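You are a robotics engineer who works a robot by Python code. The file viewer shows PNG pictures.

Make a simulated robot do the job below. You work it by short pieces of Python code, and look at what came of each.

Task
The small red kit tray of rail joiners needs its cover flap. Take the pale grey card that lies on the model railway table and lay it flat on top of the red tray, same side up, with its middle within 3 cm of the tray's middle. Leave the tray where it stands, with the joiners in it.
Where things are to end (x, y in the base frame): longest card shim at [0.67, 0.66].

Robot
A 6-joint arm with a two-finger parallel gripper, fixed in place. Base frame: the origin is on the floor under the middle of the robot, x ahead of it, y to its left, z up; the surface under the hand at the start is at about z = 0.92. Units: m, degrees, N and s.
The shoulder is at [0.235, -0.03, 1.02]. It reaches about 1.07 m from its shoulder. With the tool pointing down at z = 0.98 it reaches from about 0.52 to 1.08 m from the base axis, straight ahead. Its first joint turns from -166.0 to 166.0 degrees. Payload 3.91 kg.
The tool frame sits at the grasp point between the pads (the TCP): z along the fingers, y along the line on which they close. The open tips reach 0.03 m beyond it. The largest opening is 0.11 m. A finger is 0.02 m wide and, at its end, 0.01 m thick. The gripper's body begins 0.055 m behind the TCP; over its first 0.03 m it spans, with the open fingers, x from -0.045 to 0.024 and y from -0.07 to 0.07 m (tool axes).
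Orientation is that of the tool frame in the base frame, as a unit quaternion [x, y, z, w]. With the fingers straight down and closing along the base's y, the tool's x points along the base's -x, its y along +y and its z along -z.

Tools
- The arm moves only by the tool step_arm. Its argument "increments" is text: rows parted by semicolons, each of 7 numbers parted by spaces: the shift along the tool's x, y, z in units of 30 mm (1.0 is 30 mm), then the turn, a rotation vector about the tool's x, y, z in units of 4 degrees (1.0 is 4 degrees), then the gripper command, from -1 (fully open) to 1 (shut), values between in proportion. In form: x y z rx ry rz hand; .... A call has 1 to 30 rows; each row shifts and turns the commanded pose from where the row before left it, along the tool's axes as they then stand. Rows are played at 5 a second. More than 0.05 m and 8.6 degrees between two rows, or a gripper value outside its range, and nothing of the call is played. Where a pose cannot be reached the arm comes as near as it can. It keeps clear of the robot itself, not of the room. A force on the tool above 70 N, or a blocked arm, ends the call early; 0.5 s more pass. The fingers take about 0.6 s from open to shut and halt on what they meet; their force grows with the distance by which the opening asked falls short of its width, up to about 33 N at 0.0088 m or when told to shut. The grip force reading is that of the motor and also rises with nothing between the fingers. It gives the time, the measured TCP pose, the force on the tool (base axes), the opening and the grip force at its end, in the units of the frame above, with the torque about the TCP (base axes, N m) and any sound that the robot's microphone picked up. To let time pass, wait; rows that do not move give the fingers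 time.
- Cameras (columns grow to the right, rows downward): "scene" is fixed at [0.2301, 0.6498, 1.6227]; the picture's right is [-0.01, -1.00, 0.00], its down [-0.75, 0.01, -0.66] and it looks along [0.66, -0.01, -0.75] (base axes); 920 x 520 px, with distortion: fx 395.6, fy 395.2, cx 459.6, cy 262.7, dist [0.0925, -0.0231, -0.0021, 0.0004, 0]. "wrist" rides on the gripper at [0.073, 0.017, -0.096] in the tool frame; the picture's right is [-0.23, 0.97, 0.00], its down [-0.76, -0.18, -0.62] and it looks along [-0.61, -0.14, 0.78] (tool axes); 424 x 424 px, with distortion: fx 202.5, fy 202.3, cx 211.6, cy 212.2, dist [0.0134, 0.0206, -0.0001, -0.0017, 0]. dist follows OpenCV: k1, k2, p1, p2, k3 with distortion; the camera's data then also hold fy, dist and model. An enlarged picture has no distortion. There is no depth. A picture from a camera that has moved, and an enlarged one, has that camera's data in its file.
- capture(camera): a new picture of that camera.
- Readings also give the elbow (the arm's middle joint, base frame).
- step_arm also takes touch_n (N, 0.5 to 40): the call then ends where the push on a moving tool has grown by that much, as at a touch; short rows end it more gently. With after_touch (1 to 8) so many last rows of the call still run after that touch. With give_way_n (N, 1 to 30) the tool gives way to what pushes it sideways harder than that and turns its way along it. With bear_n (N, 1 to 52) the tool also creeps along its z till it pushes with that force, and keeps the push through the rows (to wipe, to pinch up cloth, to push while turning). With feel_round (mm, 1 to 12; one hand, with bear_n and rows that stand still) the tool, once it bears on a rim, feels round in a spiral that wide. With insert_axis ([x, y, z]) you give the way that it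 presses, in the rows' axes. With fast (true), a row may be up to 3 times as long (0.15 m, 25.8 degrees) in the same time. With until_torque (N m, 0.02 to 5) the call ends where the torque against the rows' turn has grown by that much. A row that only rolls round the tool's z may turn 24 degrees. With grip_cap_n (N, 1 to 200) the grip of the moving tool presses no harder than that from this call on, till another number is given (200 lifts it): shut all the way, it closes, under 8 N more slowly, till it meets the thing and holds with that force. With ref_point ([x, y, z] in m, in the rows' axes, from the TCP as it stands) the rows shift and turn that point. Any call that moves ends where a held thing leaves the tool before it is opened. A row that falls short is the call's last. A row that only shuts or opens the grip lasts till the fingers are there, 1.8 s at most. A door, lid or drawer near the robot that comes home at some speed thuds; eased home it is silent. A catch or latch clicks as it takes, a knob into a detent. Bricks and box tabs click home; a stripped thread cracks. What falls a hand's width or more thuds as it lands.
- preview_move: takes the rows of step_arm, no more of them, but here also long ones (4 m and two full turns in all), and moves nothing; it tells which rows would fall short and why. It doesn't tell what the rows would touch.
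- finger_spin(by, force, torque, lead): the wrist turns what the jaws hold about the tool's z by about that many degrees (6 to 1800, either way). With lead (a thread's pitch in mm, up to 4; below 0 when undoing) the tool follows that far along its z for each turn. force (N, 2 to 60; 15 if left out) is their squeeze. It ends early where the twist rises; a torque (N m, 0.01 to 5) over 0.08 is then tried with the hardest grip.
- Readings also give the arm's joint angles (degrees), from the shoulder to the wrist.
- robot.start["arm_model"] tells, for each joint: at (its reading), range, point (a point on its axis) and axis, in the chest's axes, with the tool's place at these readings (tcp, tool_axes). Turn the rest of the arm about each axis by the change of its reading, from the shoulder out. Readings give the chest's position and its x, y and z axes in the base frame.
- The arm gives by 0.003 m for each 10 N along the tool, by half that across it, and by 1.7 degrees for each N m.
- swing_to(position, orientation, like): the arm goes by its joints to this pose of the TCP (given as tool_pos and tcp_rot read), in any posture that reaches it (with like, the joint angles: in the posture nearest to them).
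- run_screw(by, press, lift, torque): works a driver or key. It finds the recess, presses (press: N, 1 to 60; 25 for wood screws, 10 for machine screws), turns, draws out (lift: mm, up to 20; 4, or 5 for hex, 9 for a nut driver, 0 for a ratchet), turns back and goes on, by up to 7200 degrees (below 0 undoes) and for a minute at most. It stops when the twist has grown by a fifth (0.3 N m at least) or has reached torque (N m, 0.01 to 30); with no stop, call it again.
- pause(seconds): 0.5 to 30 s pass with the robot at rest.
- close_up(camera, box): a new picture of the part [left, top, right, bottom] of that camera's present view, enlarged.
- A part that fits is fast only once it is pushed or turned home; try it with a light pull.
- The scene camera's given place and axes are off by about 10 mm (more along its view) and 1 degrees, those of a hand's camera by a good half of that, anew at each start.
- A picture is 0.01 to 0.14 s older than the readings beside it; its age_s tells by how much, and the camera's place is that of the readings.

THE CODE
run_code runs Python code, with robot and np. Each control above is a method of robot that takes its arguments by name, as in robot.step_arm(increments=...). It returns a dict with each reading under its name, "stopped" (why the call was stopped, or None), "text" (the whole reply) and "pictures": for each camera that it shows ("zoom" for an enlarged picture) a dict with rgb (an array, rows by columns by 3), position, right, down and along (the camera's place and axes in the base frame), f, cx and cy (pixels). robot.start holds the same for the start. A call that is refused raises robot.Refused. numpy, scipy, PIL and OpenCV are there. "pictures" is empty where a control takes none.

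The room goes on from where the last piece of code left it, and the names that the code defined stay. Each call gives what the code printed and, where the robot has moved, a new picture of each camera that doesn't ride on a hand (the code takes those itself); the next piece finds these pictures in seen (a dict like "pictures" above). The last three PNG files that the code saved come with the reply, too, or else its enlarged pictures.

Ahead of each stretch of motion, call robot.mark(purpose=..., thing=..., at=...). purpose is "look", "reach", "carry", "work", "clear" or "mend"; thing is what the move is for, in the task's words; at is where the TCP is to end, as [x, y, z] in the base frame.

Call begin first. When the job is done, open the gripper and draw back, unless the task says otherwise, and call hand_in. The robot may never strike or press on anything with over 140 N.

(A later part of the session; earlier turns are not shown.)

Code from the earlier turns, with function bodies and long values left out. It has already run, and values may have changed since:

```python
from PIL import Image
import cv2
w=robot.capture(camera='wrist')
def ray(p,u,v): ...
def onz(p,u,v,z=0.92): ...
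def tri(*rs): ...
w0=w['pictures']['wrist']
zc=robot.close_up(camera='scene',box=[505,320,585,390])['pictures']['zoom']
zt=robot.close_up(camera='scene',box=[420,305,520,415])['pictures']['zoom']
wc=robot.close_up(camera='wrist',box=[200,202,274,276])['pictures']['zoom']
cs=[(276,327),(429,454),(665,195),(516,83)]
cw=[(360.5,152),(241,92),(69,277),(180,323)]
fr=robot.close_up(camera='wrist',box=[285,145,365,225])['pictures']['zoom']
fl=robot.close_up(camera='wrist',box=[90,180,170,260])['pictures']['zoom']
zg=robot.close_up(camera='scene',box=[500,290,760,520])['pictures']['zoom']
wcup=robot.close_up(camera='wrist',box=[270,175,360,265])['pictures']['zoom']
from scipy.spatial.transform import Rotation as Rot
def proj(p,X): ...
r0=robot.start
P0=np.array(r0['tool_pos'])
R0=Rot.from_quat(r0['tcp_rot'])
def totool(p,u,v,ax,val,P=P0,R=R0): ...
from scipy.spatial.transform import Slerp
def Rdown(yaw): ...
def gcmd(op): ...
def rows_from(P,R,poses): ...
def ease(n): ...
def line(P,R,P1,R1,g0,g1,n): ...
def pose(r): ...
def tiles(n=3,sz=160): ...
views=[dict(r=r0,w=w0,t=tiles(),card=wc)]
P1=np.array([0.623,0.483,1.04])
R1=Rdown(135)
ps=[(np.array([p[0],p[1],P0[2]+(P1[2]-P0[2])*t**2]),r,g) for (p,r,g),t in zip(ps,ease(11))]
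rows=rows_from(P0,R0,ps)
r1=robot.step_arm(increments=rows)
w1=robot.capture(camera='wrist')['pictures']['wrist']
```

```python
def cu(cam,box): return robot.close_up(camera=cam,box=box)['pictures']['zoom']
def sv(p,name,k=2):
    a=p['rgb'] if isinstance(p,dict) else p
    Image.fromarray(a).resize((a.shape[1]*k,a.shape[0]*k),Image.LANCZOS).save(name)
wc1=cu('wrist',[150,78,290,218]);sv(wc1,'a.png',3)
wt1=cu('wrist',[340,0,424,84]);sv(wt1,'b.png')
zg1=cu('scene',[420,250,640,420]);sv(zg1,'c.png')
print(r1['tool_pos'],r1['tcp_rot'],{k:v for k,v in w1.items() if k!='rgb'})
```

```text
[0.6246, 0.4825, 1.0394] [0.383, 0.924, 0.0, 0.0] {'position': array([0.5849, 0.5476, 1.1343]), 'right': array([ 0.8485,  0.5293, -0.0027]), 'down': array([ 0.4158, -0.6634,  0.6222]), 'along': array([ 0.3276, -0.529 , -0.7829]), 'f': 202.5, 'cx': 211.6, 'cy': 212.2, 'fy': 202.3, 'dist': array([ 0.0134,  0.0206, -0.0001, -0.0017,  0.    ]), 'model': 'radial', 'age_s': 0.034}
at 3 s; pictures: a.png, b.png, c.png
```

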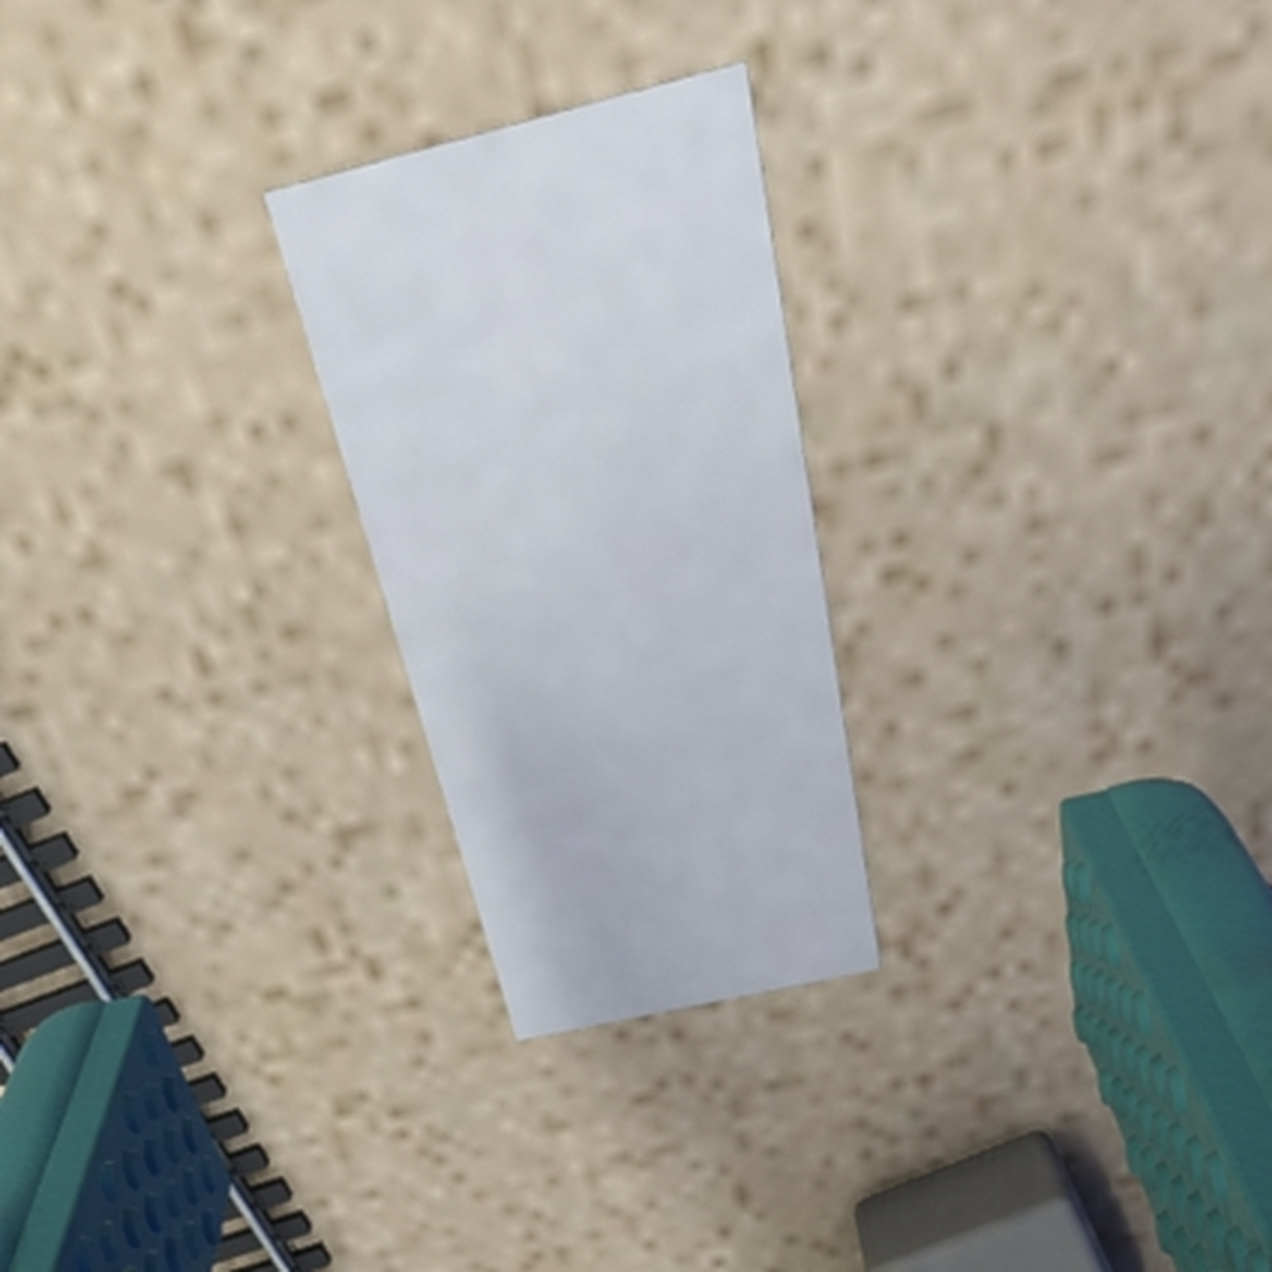

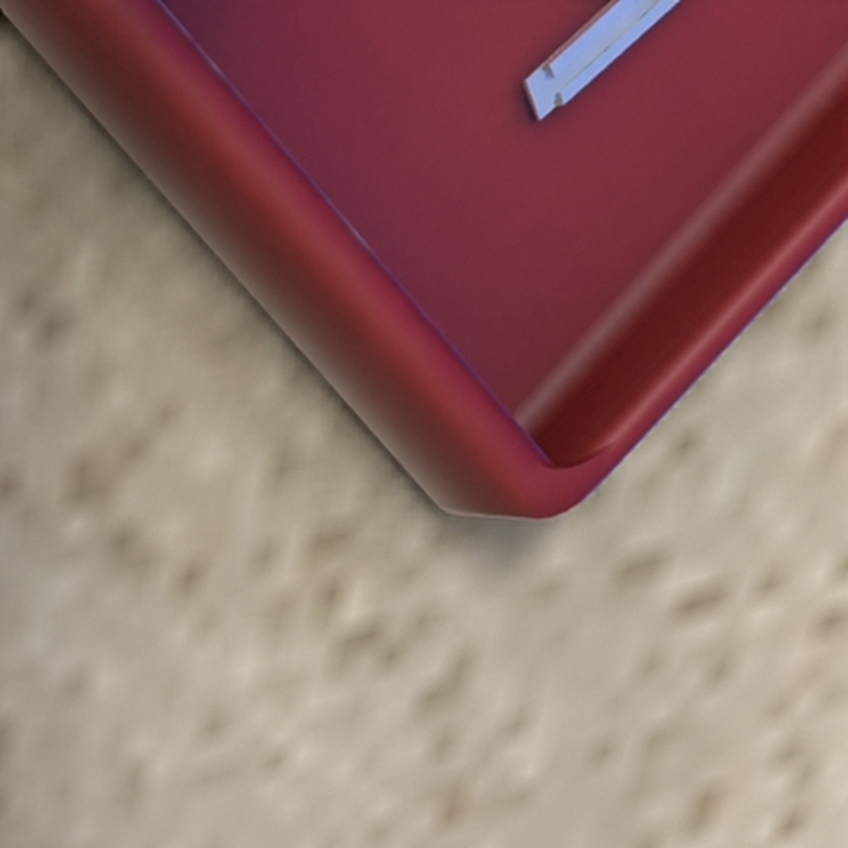

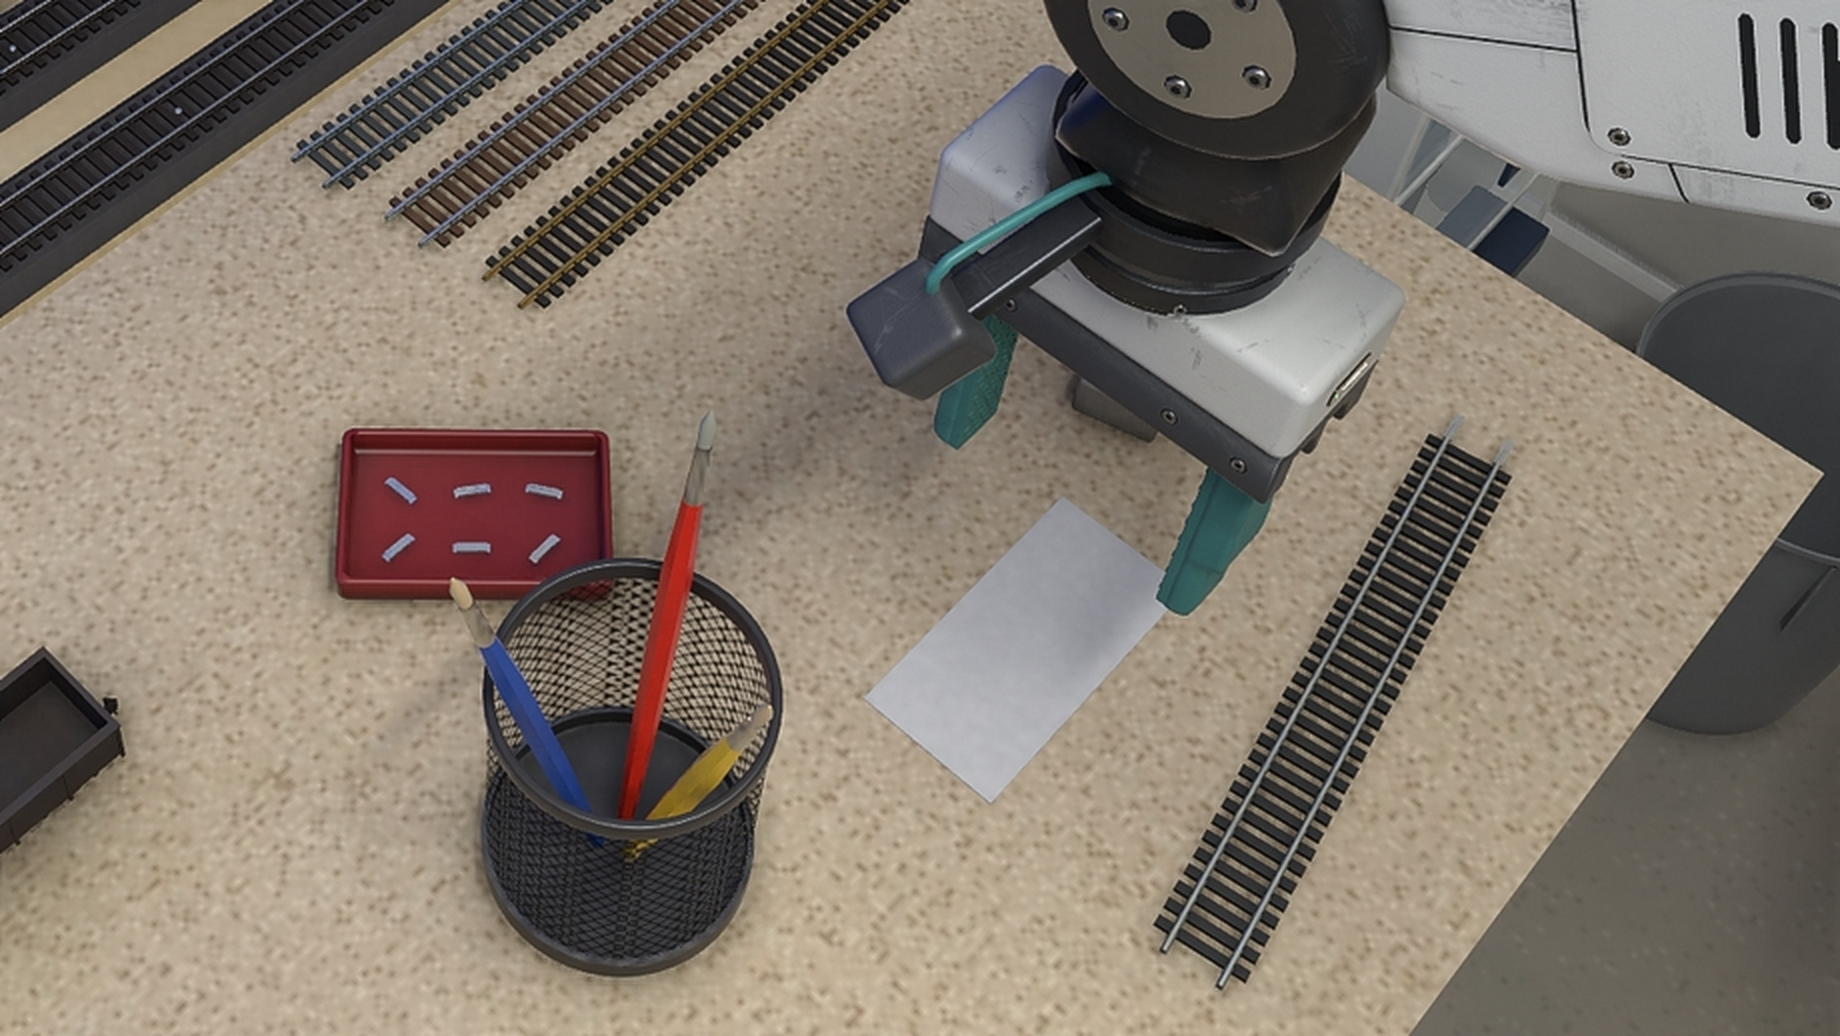

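```python
from scipy.optimize import least_squares
def corr(p,c):
    M=np.stack([p['right'],p['down'],p['along']],1)
    M2=M@Rot.from_rotvec(c[3:6]).as_matrix()
    q=dict(p);q['position']=p['position']+M@c[:3];q['right'],q['down'],q['along']=M2.T
    return q
cw1=[((u+.5)/3-.5,(v+.5)/3-.5) for u,v in [(745,63),(265,193),(518,1040),(879,967)]]
fing=[(fl,r0,(523/2,144/2),(1,-1)),(fl,r0,(639/2,354/2),(-1,-1)),(fr,r0,((1002-848)/2,156/2),(1,1)),(fr,r0,((993-848)/2,420/2),(-1,1)),
      (wc1,r1,(147/3,995/3),(1,-1)),(wc1,r1,(1061/3,799/3),(1,1))]
sfing=[(zg1,r1,(959/2,450/2),(1,1)),(zg1,r1,(1156/2,599/2),(1,-1)),(zg,r0,(562/2,778/2),(1,1))]
pairs=[]
for a,b,c in zip(cs,cw,cw1):
    pairs+= [(zc,'s',a,wc1,'w',c),(wc,'w',b,wc1,'w',c)]
def res(x,pairs):
    C={'w':x[:6],'s':x[6:12]};zt_=x[12];out=[]
    wgt=min(1,np.sqrt(30/len(pairs)))
    for p,k,a,q,l,b in pairs:
        out+=list((onz(corr(p,C[k]),*a,zt_)-onz(corr(q,C[l]),*b,zt_))[:2]/0.0007*wgt)
    for F,k in ((fing,'w'),(sfing,'s')):
        for p,r,uv,(sx,sy) in F:
            P,R=pose(r)
            t=totool(corr(p,C[k]),*uv,2,0.03,P,R)
            out+=list((t[:2]-[sx*0.0095,sy*r['opening']/2])/0.001)
    out+=list(x[:3]/0.005)+list(x[3:6]/0.01)+list(x[6:9]/0.01)+list(x[9:12]/0.017)+[(x[12]-0.92)/0.005]
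    return np.array(out)
x0=np.zeros(13);x0[12]=0.92
sol=least_squares(res,x0,args=(pairs,),x_scale=0.01);X=sol.x;print(X,sol.fun.round(1))
def ortho(p,z,x0,y0,n,m,px):
    xs,ys=np.meshgrid(x0+np.arange(n)*px,y0+np.arange(m)*px)
    W=np.stack([xs.ravel(),ys.ravel(),np.full(xs.size,z)],1)
    uv=proj(p,W).astype(np.float32)
    uv[(W-p['position'])@p['along']<0.01]=-10
    uv=uv.reshape(m,n,2)
    im=cv2.remap(p['rgb'],uv[...,0],uv[...,1],cv2.INTER_LINEAR)
    h,w_=p['rgb'].shape[:2]
    return im,(uv[...,0]>1)&(uv[...,0]<w_-2)&(uv[...,1]>1)&(uv[...,1]<h-2)
def match(p,k,q,l,X,px=0.0005):
    C={'w':X[:6],'s':X[6:12]};pc,qc=corr(p,C[k]),corr(q,C[l])
    A,ma=ortho(pc,X[12],0.4,0.3,900,900,px);B,mb=ortho(qc,X[12],0.4,0.3,900,900,px)
    def prep(A,m):
        f=A.astype(np.float32);g=f.mean(2)
        m=m&(f[...,0]>f[...,2]+4)&(g>70)&(f[...,0]<f[...,1]*1.45)
        return cv2.GaussianBlur(g,(0,0),1.2)-cv2.GaussianBlur(g,(0,0),6),m
    a,ma=prep(A,ma);b,mb=prep(B,mb);out=[];h=20;sr=8
    for j in range(40,860,30):
        for i in range(40,860,30):
            if ma[j-h:j+h+1,i-h:i+h+1].mean()<0.995 or mb[j-h-sr:j+h+sr+1,i-h-sr:i+h+sr+1].mean()<0.99: continue
            c=cv2.matchTemplate(b[j-h-sr:j+h+sr+1,i-h-sr:i+h+sr+1],a[j-h:j+h+1,i-h:i+h+1],cv2.TM_CCOEFF_NORMED)
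            _,mx,_,(u,v)=cv2.minMaxLoc(c)
            if mx<0.65 or u in(0,2*sr) or v in (0,2*sr): continue
            du=(c[v,u-1]-c[v,u+1])/(2*(c[v,u-1]-2*mx+c[v,u+1]));dv=(c[v-1,u]-c[v+1,u])/(2*(c[v-1,u]-2*mx+c[v+1,u]))
            W1=np.array([0.4+i*px,0.3+j*px,X[12]]);W2=W1+np.array([u+du-sr,v+dv-sr,0])*px
            out.append((p,k,proj(pc,W1)[0],q,l,proj(qc,W2)[0]))
    return out
zs2=cu('scene',[400,370,640,520])
tp=[]
for V in views:
    n0=len(tp)
    for t in V['t']:
        for sp in (zg1,zs2): tp+=match(t,'w',sp,'s',X)
    print(len(tp)-n0)
sol=least_squares(res,X,args=(pairs+tp[::2],),x_scale=0.01,loss='soft_l1');X=sol.x;print(X,np.std(sol.fun[:-31]),sol.fun[-31:].round(1))
def rect(P): print(P.mean(0),[ (float(np.linalg.norm(P[(i+1)%4]-P[i]).round(4)), float(np.degrees(np.arctan2(*(P[(i+1)%4]-P[i])[[1,0]])).round(1))) for i in range(4)])
rect(np.array([onz(corr(wc1,X[:6]),*a,X[12]) for a in cw1]))
rect(np.array([onz(corr(wc,X[:6]),*a,X[12]) for a in cw]))
rect(np.array([onz(corr(zc,X[6:12]),*a,X[12]) for a in cs]))
rect(np.array([onz(corr(zt,X[6:12]),*a,X[12]+0.012) for a in [(291,70),(497,72),(501,190),(286,189)]]))
# red brush line
o1,d1=ray(corr(wcup,X[:6]),350/2,285/2);_,d2=ray(corr(wcup,X[:6]),500/2,770/2);n=np.cross(d1,d2)
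for uv in [(576,57),(548,195),(513,370)]:
    o,d=ray(corr(zt,X[6:12]),*uv);print('red',o+d*((o1-o)@n)/(d@n))
```

```text
[-0.0046 -0.0037  0.0017  0.0013 -0.004   0.0048 -0.0036 -0.0113  0.0022
  0.0019 -0.009  -0.0079  0.9197] [ 0.3  0.7  0.4  0.2 -0.3 -0.1 -0.  -0.4 -0.2 -0.4 -0.7 -0.1  1.  -0.4
  0.5  0.3 -1.6  0.  -1.3  0.1 -1.5  0.3 -1.4  0.3  2.2  0.1  2.5  0.3
  0.8  0.4  1.2 -1.5 -0.8 -0.4 -0.9 -0.7  0.3  0.1 -0.4  0.5 -0.4 -1.1
  0.2  0.1 -0.5 -0.5 -0.1]
268
138
[-0.0049 -0.004   0.0009  0.0002 -0.0021  0.0031 -0.0061 -0.005   0.0093
  0.0057 -0.0054 -0.0152  0.9192] 0.12294969993111904 [-1.4 -0.2 -1.2 -0.1 -1.1  0.5 -1.   0.5  2.4 -0.1  3.   0.4  2.4 -0.4
  2.5 -1.5 -1.   0.1 -1.  -0.8  0.2  0.  -0.2  0.3 -0.6 -0.5  0.9  0.3
 -0.3 -0.9 -0.2]
[0.6267 0.4815 0.9192] [(0.0495, -135.0), (0.1053, -44.9), (0.0494, 45.3), (0.1051, 135.0)]
[0.6277 0.482  0.9192] [(0.05, -135.0), (0.1048, -45.0), (0.0502, 44.8), (0.105, 135.1)]
[0.6267 0.4812 0.9192] [(0.0495, -134.9), (0.1046, -44.8), (0.0493, 44.8), (0.1049, 135.1)]
[0.6699 0.6588 0.9312] [(0.0894, -90.4), (0.058, 179.9), (0.0889, 89.9), (0.0585, 0.4)]
red [0.6029 0.5964 1.0842]
red [0.587  0.6028 1.0201]
red [0.5636 0.6119 0.9279]
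at 3 s; pictures: 033_zoom.png
```

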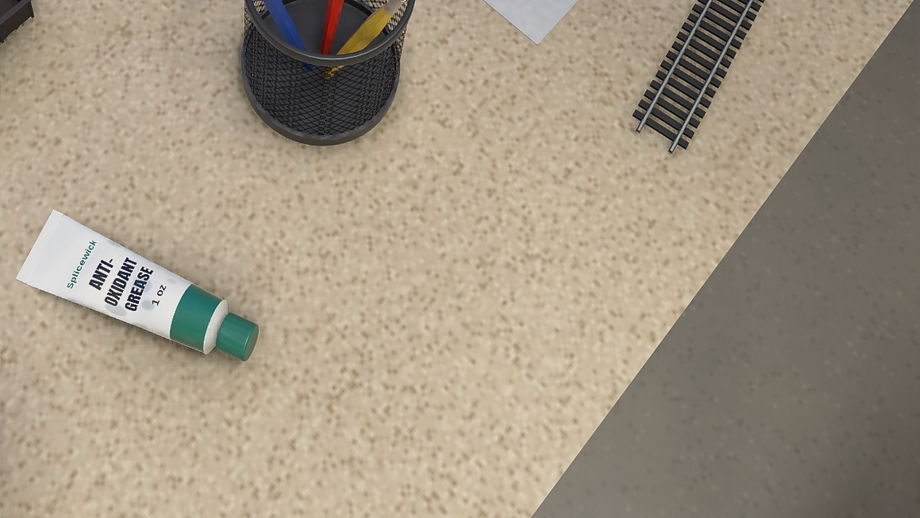

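```python
def Mc(p): return np.stack([p['right'],p['down'],p['along']],1)
Rn=Rot.concatenate([pose(V['r'])[1].inv()*Rot.from_matrix(Mc(V['w'])) for V in views]).mean()
def camr(p,r):
    R=Rot.from_matrix(Mc(p))*Rn.inv();P=p['position']-R.apply([0.073,0.017,-0.096])
    return dict(tool_pos=P,tcp_rot=R.as_quat(),opening=r['opening'])
c0,c1=camr(w0,r0),camr(w1,r1)
fing=[(p,c0 if r is r0 else c1,uv,sg) for p,r,uv,sg in fing]
sfing=[(p,c0 if r is r0 else c1,uv,sg) for p,r,uv,sg in sfing]
sol=least_squares(res,X,args=(pairs+tp[::2],),x_scale=0.01,loss='soft_l1');X=sol.x;print(X,np.std(sol.fun[:-31]),sol.fun[-31:].round(1))
C1=np.array([onz(corr(wc1,X[:6]),*a,X[12]) for a in cw1]);rect(C1)
rect(np.array([onz(corr(zt,X[6:12]),*a,X[12]+0.012) for a in [(291,70),(497,72),(501,190),(286,189)]]))
delta=C1.mean(0)+[0,0,0.03+0.006]-c1['tool_pos'];print(c1,delta)
assert np.linalg.norm(delta[:2])<0.008 and -0.087<delta[2]<-0.078
P2=P1+delta
robot.mark(purpose='reach',thing='pale grey card',at=(P2-[0,0,0.006]).tolist())
r2=robot.step_arm(increments=rows_from(P1,R1,line(P1,R1,P2,R1,gcmd(0.068),gcmd(0.059),7)));print(r2['text'])
w2=robot.capture(camera='wrist')['pictures']['wrist']
views.append(dict(r=r2,w=w2,t=tiles()))
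wc2=cu('wrist',[125,75,315,265]);sv(wc2,'a.png',3)
zg2=cu('scene',[460,300,620,410]);sv(zg2,'b.png')
```

```text
[-0.0036 -0.0035  0.002   0.0001 -0.0056  0.005  -0.0087 -0.0052  0.0118
  0.0061 -0.001  -0.0143  0.9188] 0.11302899175362739 [-0.2 -0.2  0.  -0.1  0.   0.4  0.2  0.3 -0.2 -0.3  0.   0.5 -0.2 -0.3
  0.2 -1.4  0.1  0.4 -0.7 -0.7  0.4  0.  -0.6  0.5 -0.9 -0.5  1.2  0.4
 -0.1 -0.8 -0.2]
[0.6278 0.481  0.9188] [(0.0495, -135.2), (0.1053, -45.1), (0.0494, 45.1), (0.105, 134.8)]
[0.6712 0.658  0.9308] [(0.0893, -90.5), (0.0579, 179.7), (0.0887, 89.8), (0.0584, 0.2)]
{'tool_pos': array([0.6242, 0.4838, 1.0383]), 'tcp_rot': array([ 0.3828,  0.9238, -0.0011, -0.0008]), 'opening': 0.0691} [ 0.0036 -0.0028 -0.0835]
time: 4.5
tool_pos: [0.6262, 0.479, 0.9573]
tcp_rot: [0.381, 0.925, 0.0, -0.002]
contact_force: [0.0, -0.5, 0.4]
torque: [0.01, -0.03, 0.01]
opening: 0.0599
gripper_force: 0.1
joint angles: [-52.5, 31.7, 0.0, 91.7, 0.1, 56.8, 97.3]
elbow: [0.3922, 0.1767, 1.3652]
joints allow a turn about the tool's z of: [70.0, -270.0]
chest position: [0.2356, -0.0, 1.0188]
chest axes: [[1.0, 0.0, -0.0001], [0.0, 1.0, -0.0001], [0.0001, 0.0001, 1.0]]
at 4 s; pictures: scene, a.png, b.png
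```

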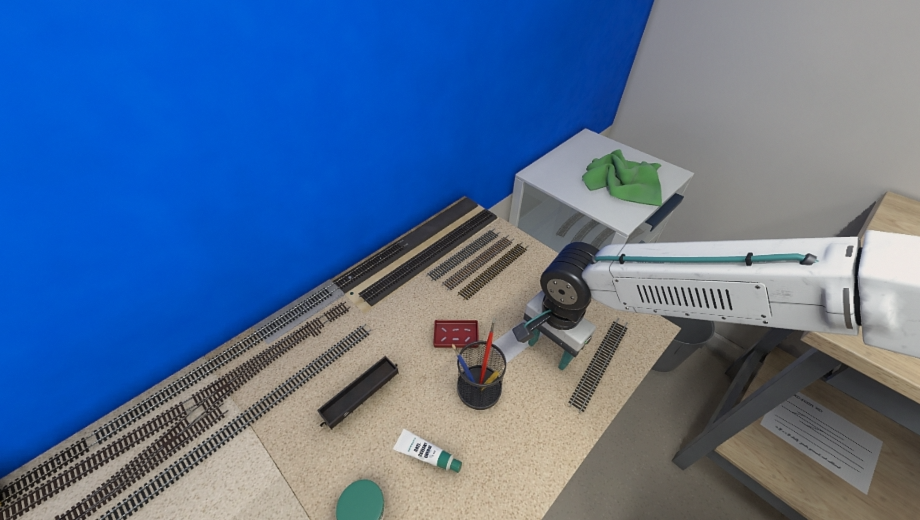

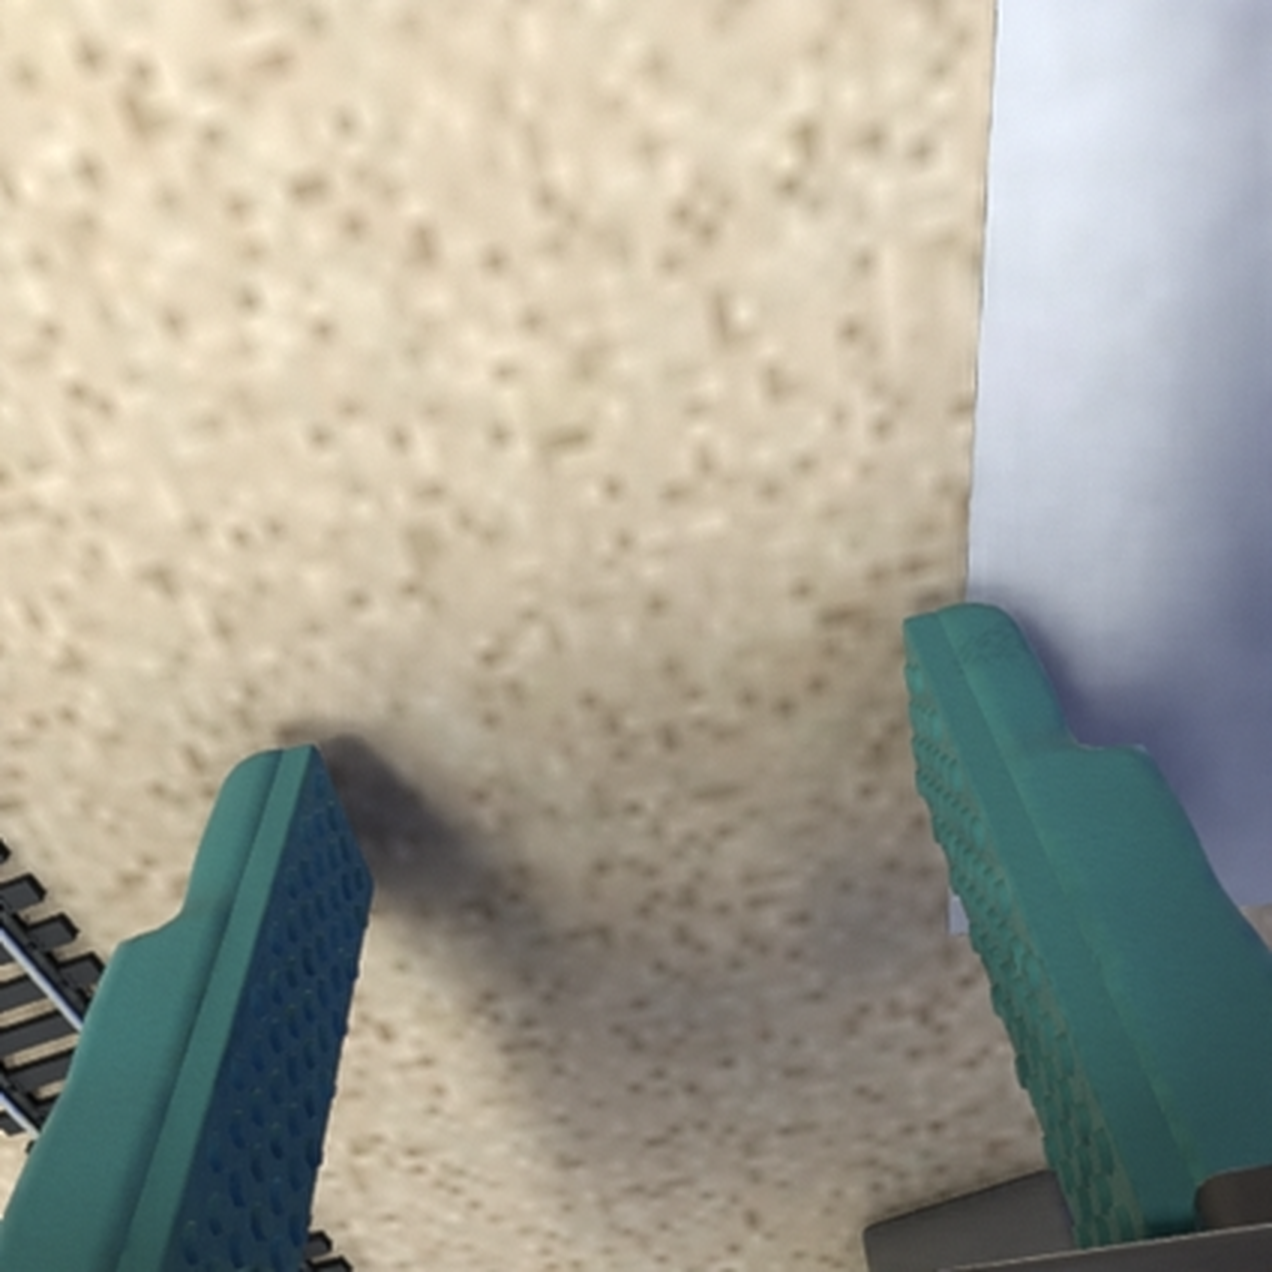

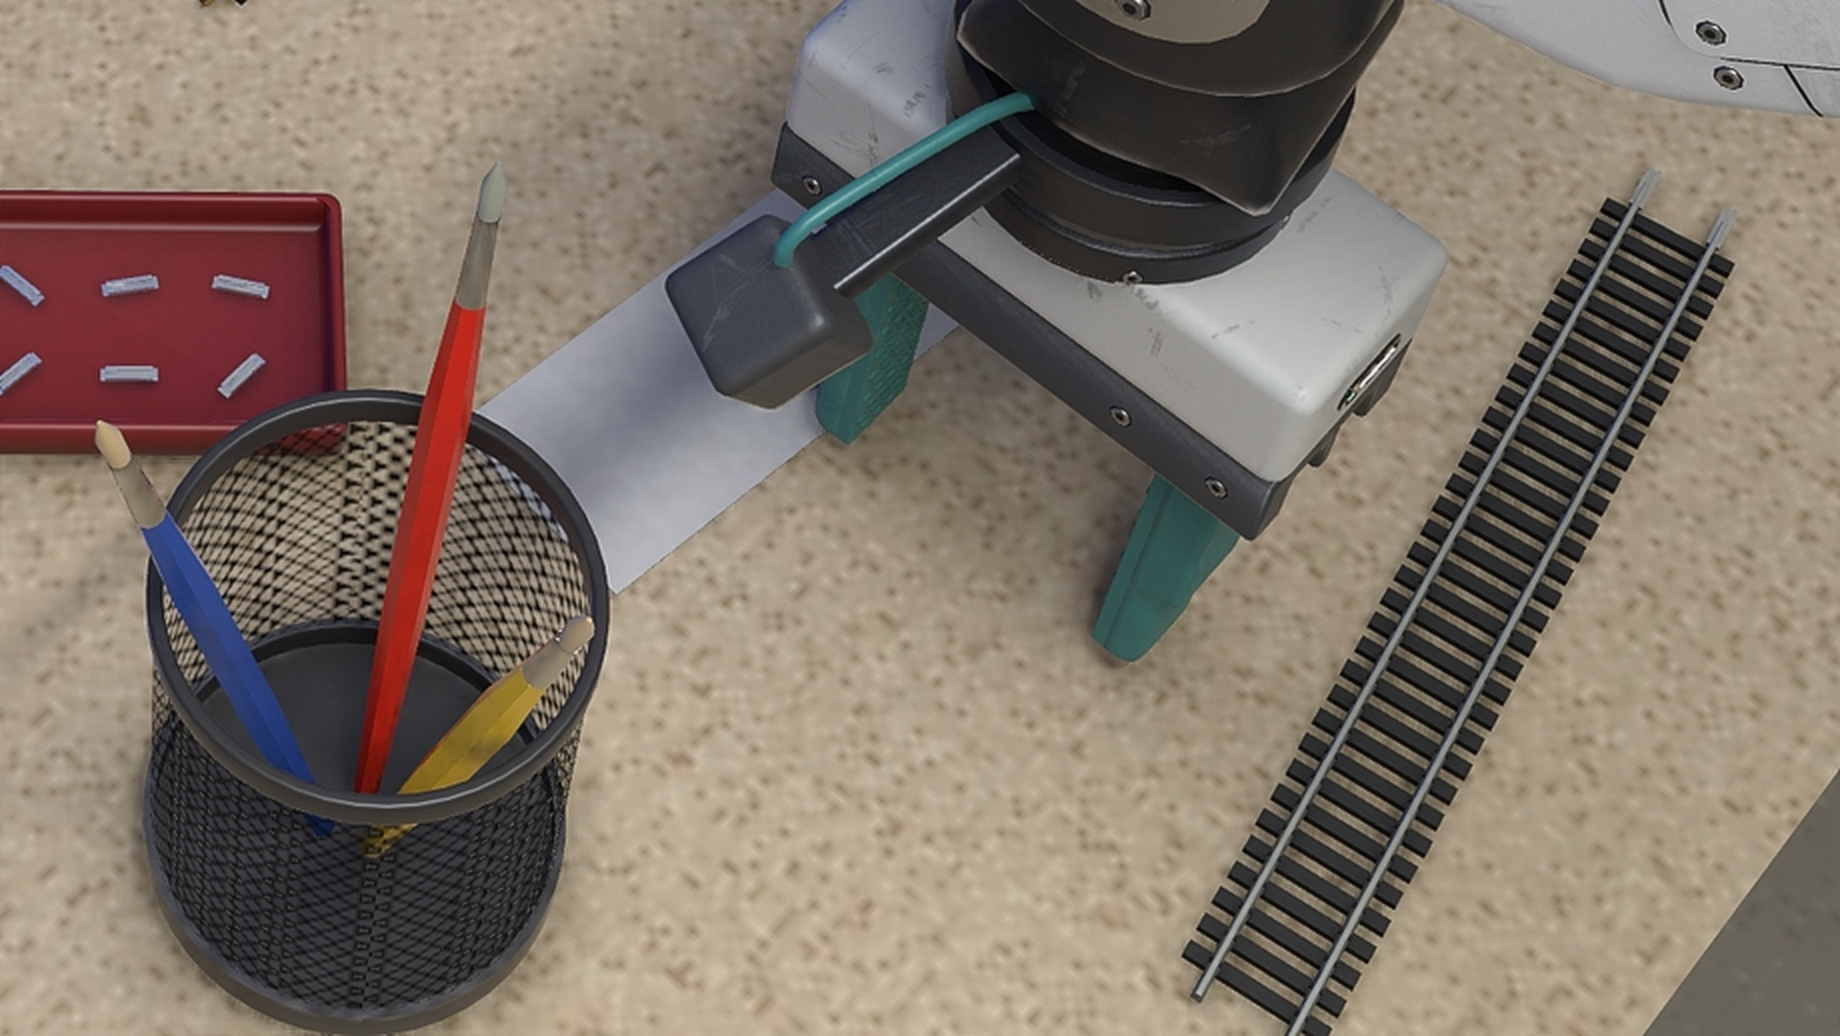

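```python
w2b=robot.capture(camera='wrist')['pictures']['wrist'];sv(w2b,'a.png',2)
wc2b=cu('wrist',[205,15,424,234]);sv(wc2b,'b.png',3)
zg2b=cu('scene',[470,310,570,380]);sv(zg2b,'c.png')
c2=camr(w2,r2);print(c2,P2)
```

```text
{'tool_pos': array([0.6266, 0.4817, 0.9566]), 'tcp_rot': array([ 0.3823,  0.924 , -0.0015, -0.0004]), 'opening': 0.0599} [0.6266 0.4802 0.9565]
at 4 s; pictures: a.png, b.png, c.png
```

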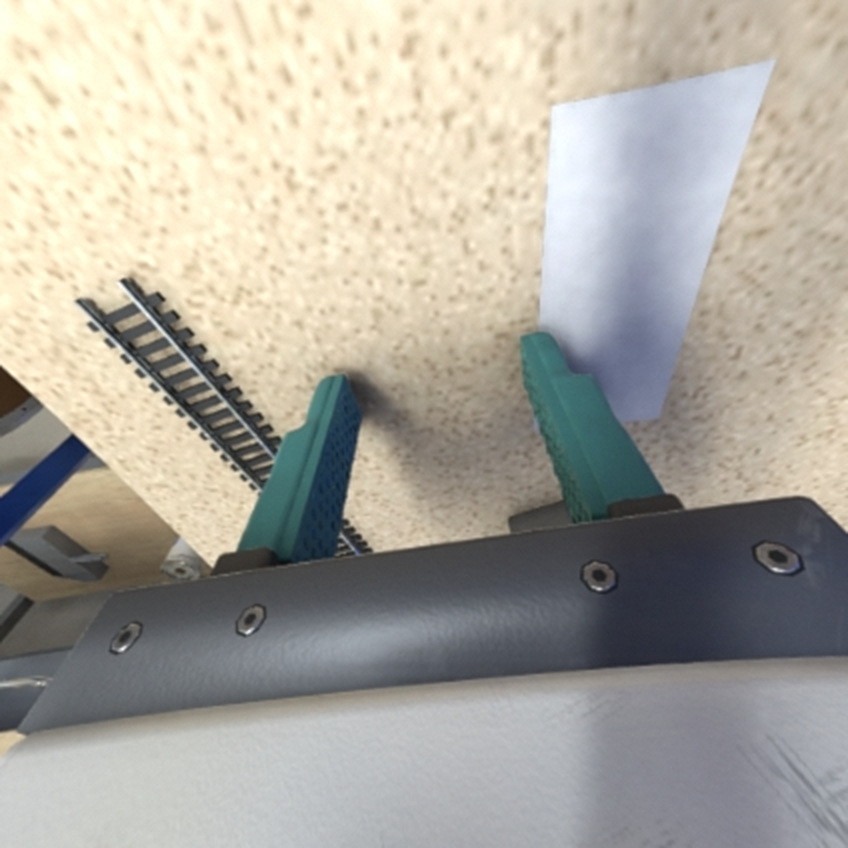

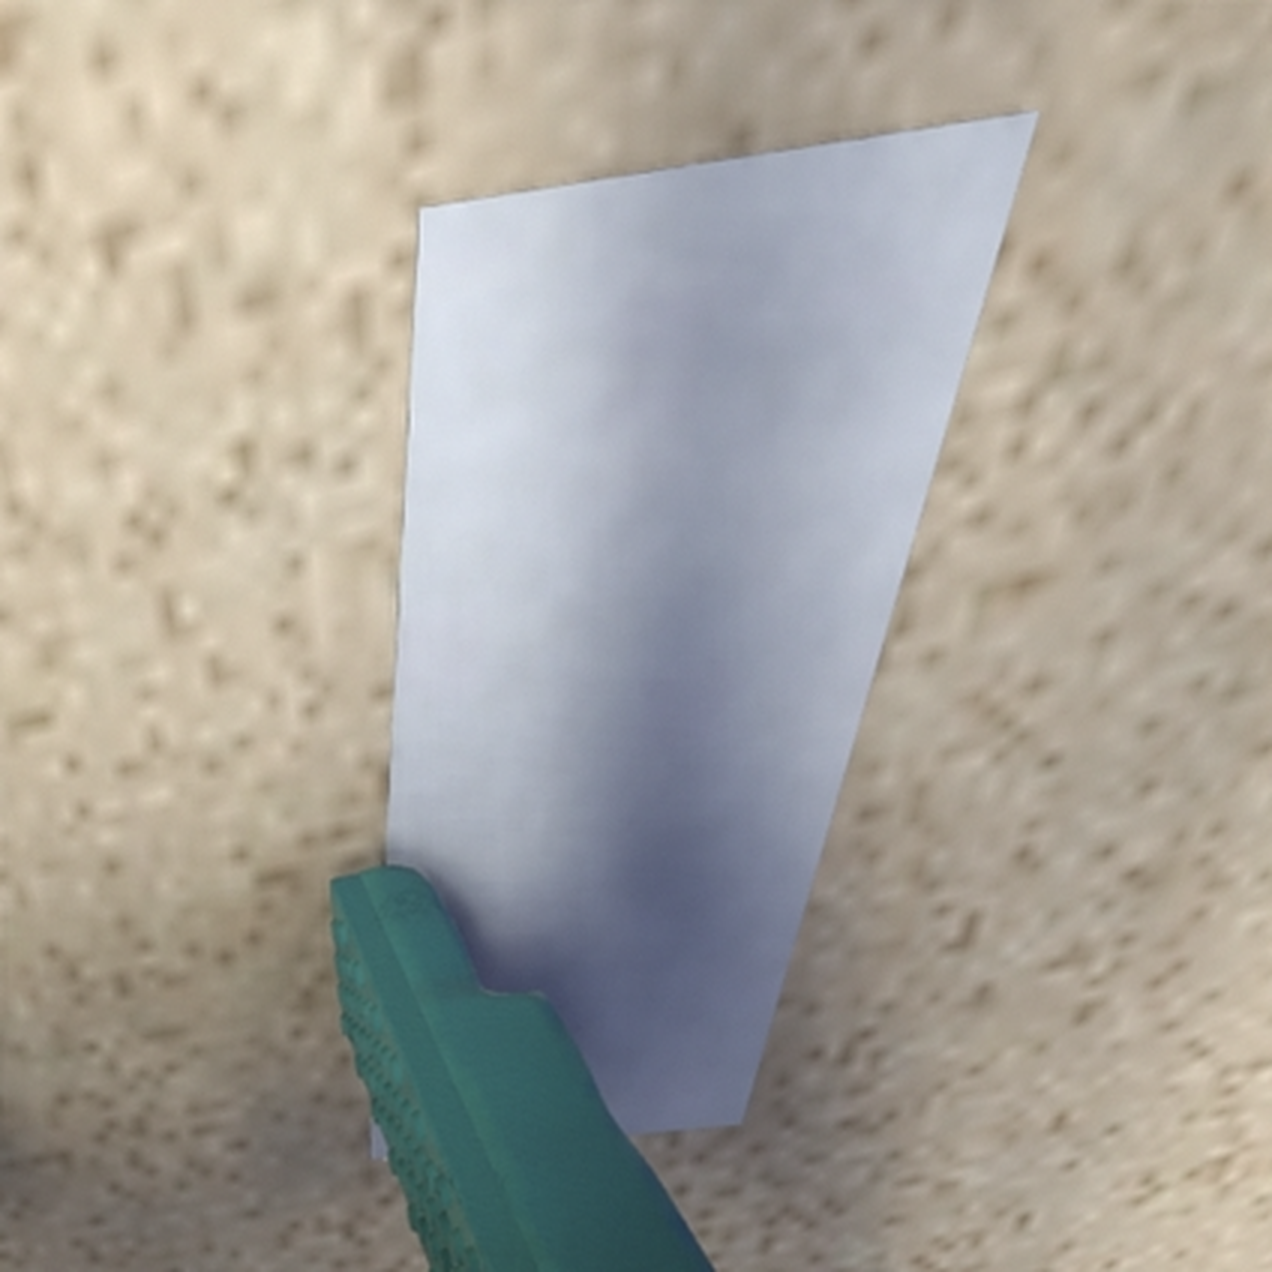

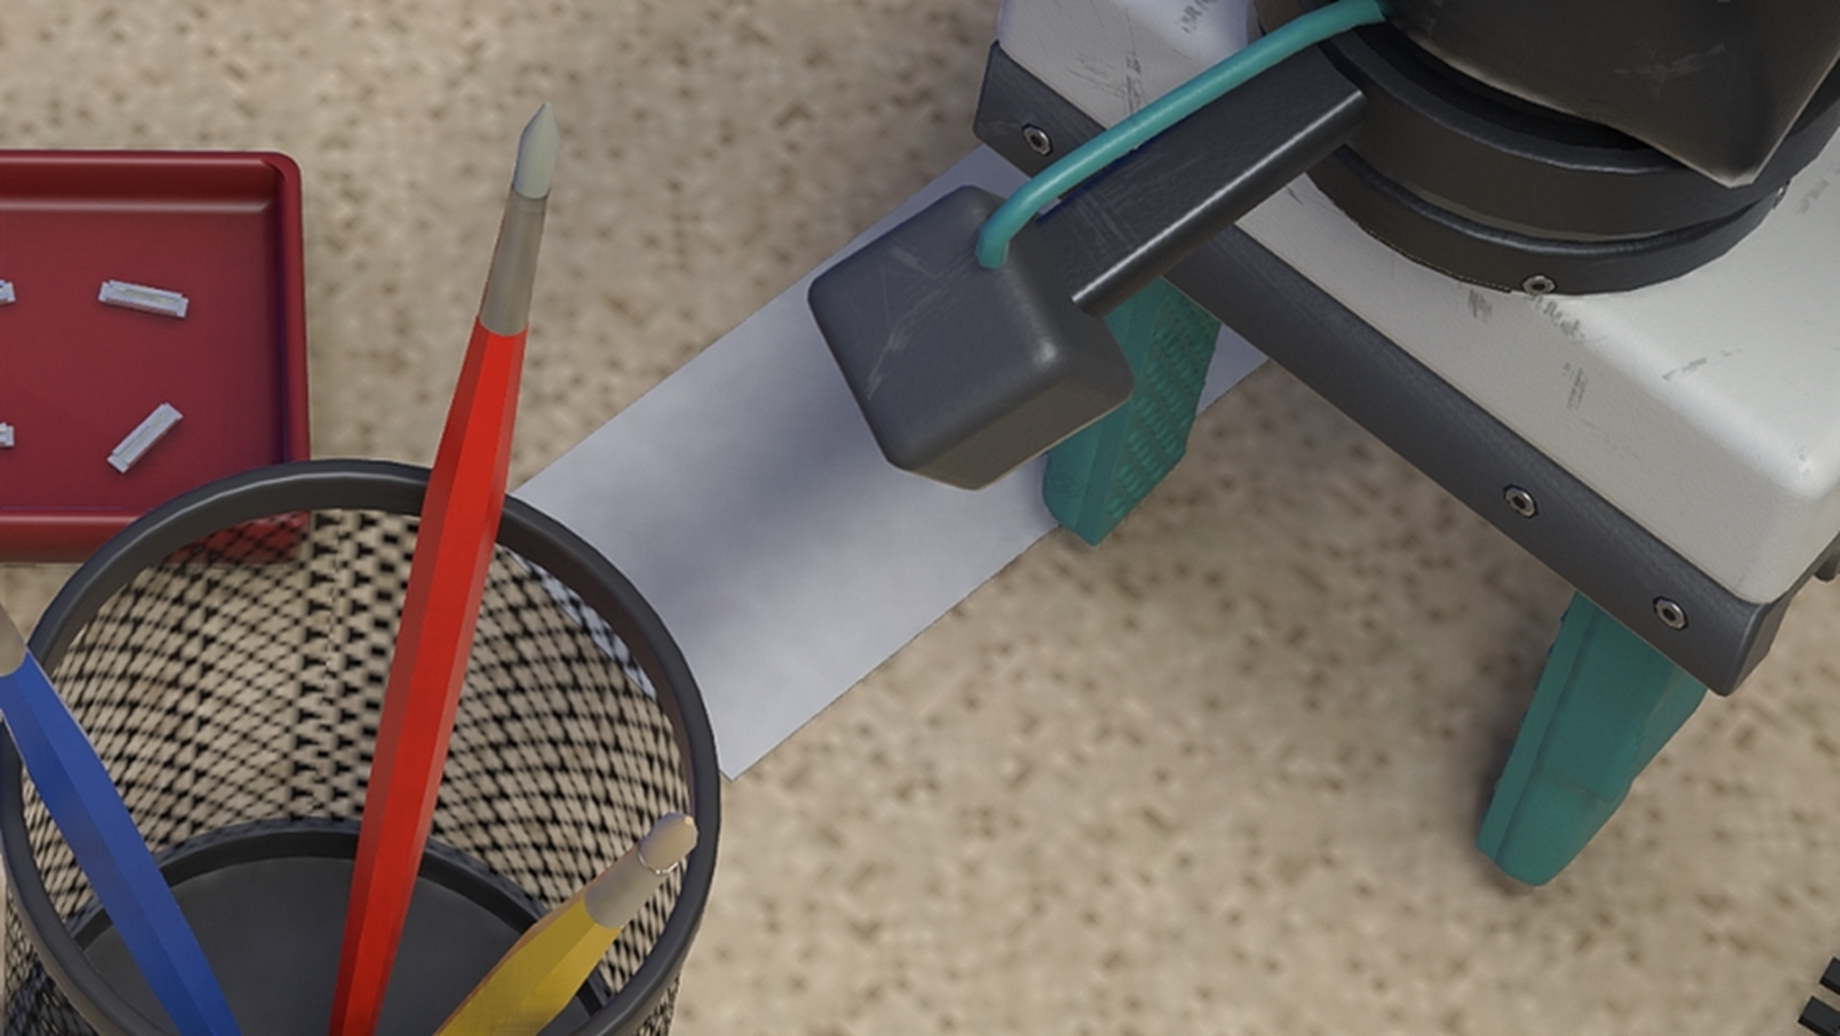

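```python
def px3(L,k=3): return [((u+.5)/k-.5,(v+.5)/k-.5) for u,v in L]
cw2=px3([(1039,110),(420,208),(372,1161),(741,1124)])
tp2=[]
for t in views[2]['t']:
    tp2+=match(t,'w',zg1,'s',X)
print(len(tp2))
fing+=[(wc2,c2,a,b) for a,b in zip(px3([(316,743),(374,884),(904,620)]),[(1,-1),(-1,-1),(1,1)])]
sfing+=[(zg2b,c2,a,b) for a,b in zip(px3([(1094,549),(1477,849)],2),[(1,1),(1,-1)])]
sol=least_squares(res,X,args=(pairs+tp[::3]+tp2,),x_scale=0.01,loss='soft_l1');X=sol.x;print(X,np.std(sol.fun[:-41]),sol.fun[-41:].round(1))
C2=np.array([onz(corr(wc2b,X[:6]),*a,X[12]) for a in cw2]);rect(C2);print(C2)
print(onz(corr(zg2b,X[6:12]),732/2,780/2,X[12]))
rect(np.array([onz(corr(zt,X[6:12]),*a,X[12]+0.012) for a in [(291,70),(497,72),(501,190),(286,189)]]))
o1,d1=ray(corr(wcup,X[:6]),350/2,285/2);_,d2=ray(corr(wcup,X[:6]),500/2,770/2);n=np.cross(d1,d2)
red=[]
for uv in [(576,57),(548,195),(513,370)]:
    o,d=ray(corr(zt,X[6:12]),*uv);red.append(o+d*((o1-o)@n)/(d@n));print('red',red[-1],d@n)
for zz in (1.01,1.02): print([onz(corr(zt,X[6:12]),*uv,zz) for uv in [(400,275),(632,280),(516,388),(510,170),(548,195)]])
print([onz(corr(zt,X[6:12]),*uv,0.922) for uv in [(399,390),(610,390),(505,494)]])
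# camera housing corners in the tool frame, from two scene views
def rt(p,c,uv):
    P,R=pose(c);o,d=ray(corr(p,X[6:12]),uv[0]/2,uv[1]/2);return R.inv().apply(o-P),R.inv().apply(d)
Mn=Rn.as_matrix()
def housing(h=0.014,z0=-0.002,z1=-0.026): return np.array([np.array([0.073,0.017,-0.096])+Mn@np.array([a*h,b*h,c]) for a in(-1,1) for b in(-1,1) for c in (z0,z1)])
def drawbox(p,c,pts,im):
    P,R=pose(c);uv=proj(corr(p,X[6:12]),P+R.apply(pts))
    for i in range(8):
        for k in (1,2,4):
            if not i&k: cv2.line(im,tuple(uv[i].round().astype(int).tolist()),tuple(uv[i|k].round().astype(int).tolist()),(255,255,0),1)
body=np.array([[a,b,c] for a in(-0.024,0.024) for b in(-0.056,0.056) for c in (-0.055,-0.095)])
ims=[]
for p,c in ((zg,c0),(zg2,c2)):
    im=p['rgb'].copy();drawbox(p,c,housing(),im);drawbox(p,c,body,im);ims.append(im)
sv(np.vstack(ims),'a.png',2);print(housing())
```

```text
33
[-0.0034 -0.0033  0.0018  0.0011 -0.0056  0.0054 -0.0075 -0.0055  0.0107
  0.0065 -0.0028 -0.0125  0.9183] 0.18888979409140905 [-0.2 -0.1 -0.   0.  -0.1  0.7  0.1  0.6 -0.2 -0.2 -0.   0.8  0.  -0.2
  0.1 -0.2 -0.2  0.9 -0.2 -0.1  0.2 -1.3  0.2  0.4  0.4  0.   0.3 -1.8
 -0.7 -0.7  0.4  0.1 -0.6  0.5 -0.7 -0.5  1.1  0.4 -0.2 -0.7 -0.3]
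[0.6642 0.5346 0.9183] [(0.05, -141.1), (0.1064, -51.0), (0.0497, 39.3), (0.1061, 128.8)]
[[0.6502 0.5917 0.9183]
 [0.6113 0.5602 0.9183]
 [0.6783 0.4776 0.9183]
 [0.7167 0.509  0.9183]]
[0.6113 0.5596 0.9183]
[0.672  0.6585 0.9303] [(0.0895, -90.6), (0.0581, 179.7), (0.0889, 89.7), (0.0586, 0.2)]
red [0.6044 0.5963 1.0836] 0.08265710754317007
red [0.5886 0.6028 1.0194] 0.07727548305089803
red [0.5654 0.612  0.9271] 0.07016698066705994
[array([0.5621, 0.6559, 1.01  ]), array([0.5601, 0.574 , 1.01  ]), array([0.5201, 0.6166, 1.01  ]), array([0.6045, 0.6154, 1.01  ]), array([0.5941, 0.6019, 1.01  ])]
[array([0.5568, 0.656 , 1.02  ]), array([0.5549, 0.5754, 1.02  ]), array([0.5155, 0.6173, 1.02  ]), array([0.5985, 0.6161, 1.02  ]), array([0.5883, 0.6028, 1.02  ])]
[array([0.5596, 0.6562, 0.922 ]), array([0.5596, 0.5743, 0.922 ]), array([0.5189, 0.6166, 0.922 ])]
[[ 0.088   0.0061 -0.0889]
 [ 0.1026  0.0095 -0.1076]
 [ 0.0667  0.0012 -0.1063]
 [ 0.0812  0.0045 -0.1251]
 [ 0.0817  0.0334 -0.0889]
 [ 0.0963  0.0368 -0.1076]
 [ 0.0604  0.0284 -0.1063]
 [ 0.0749  0.0318 -0.1251]]
at 4 s; pictures: none, as the robot has not moved
```

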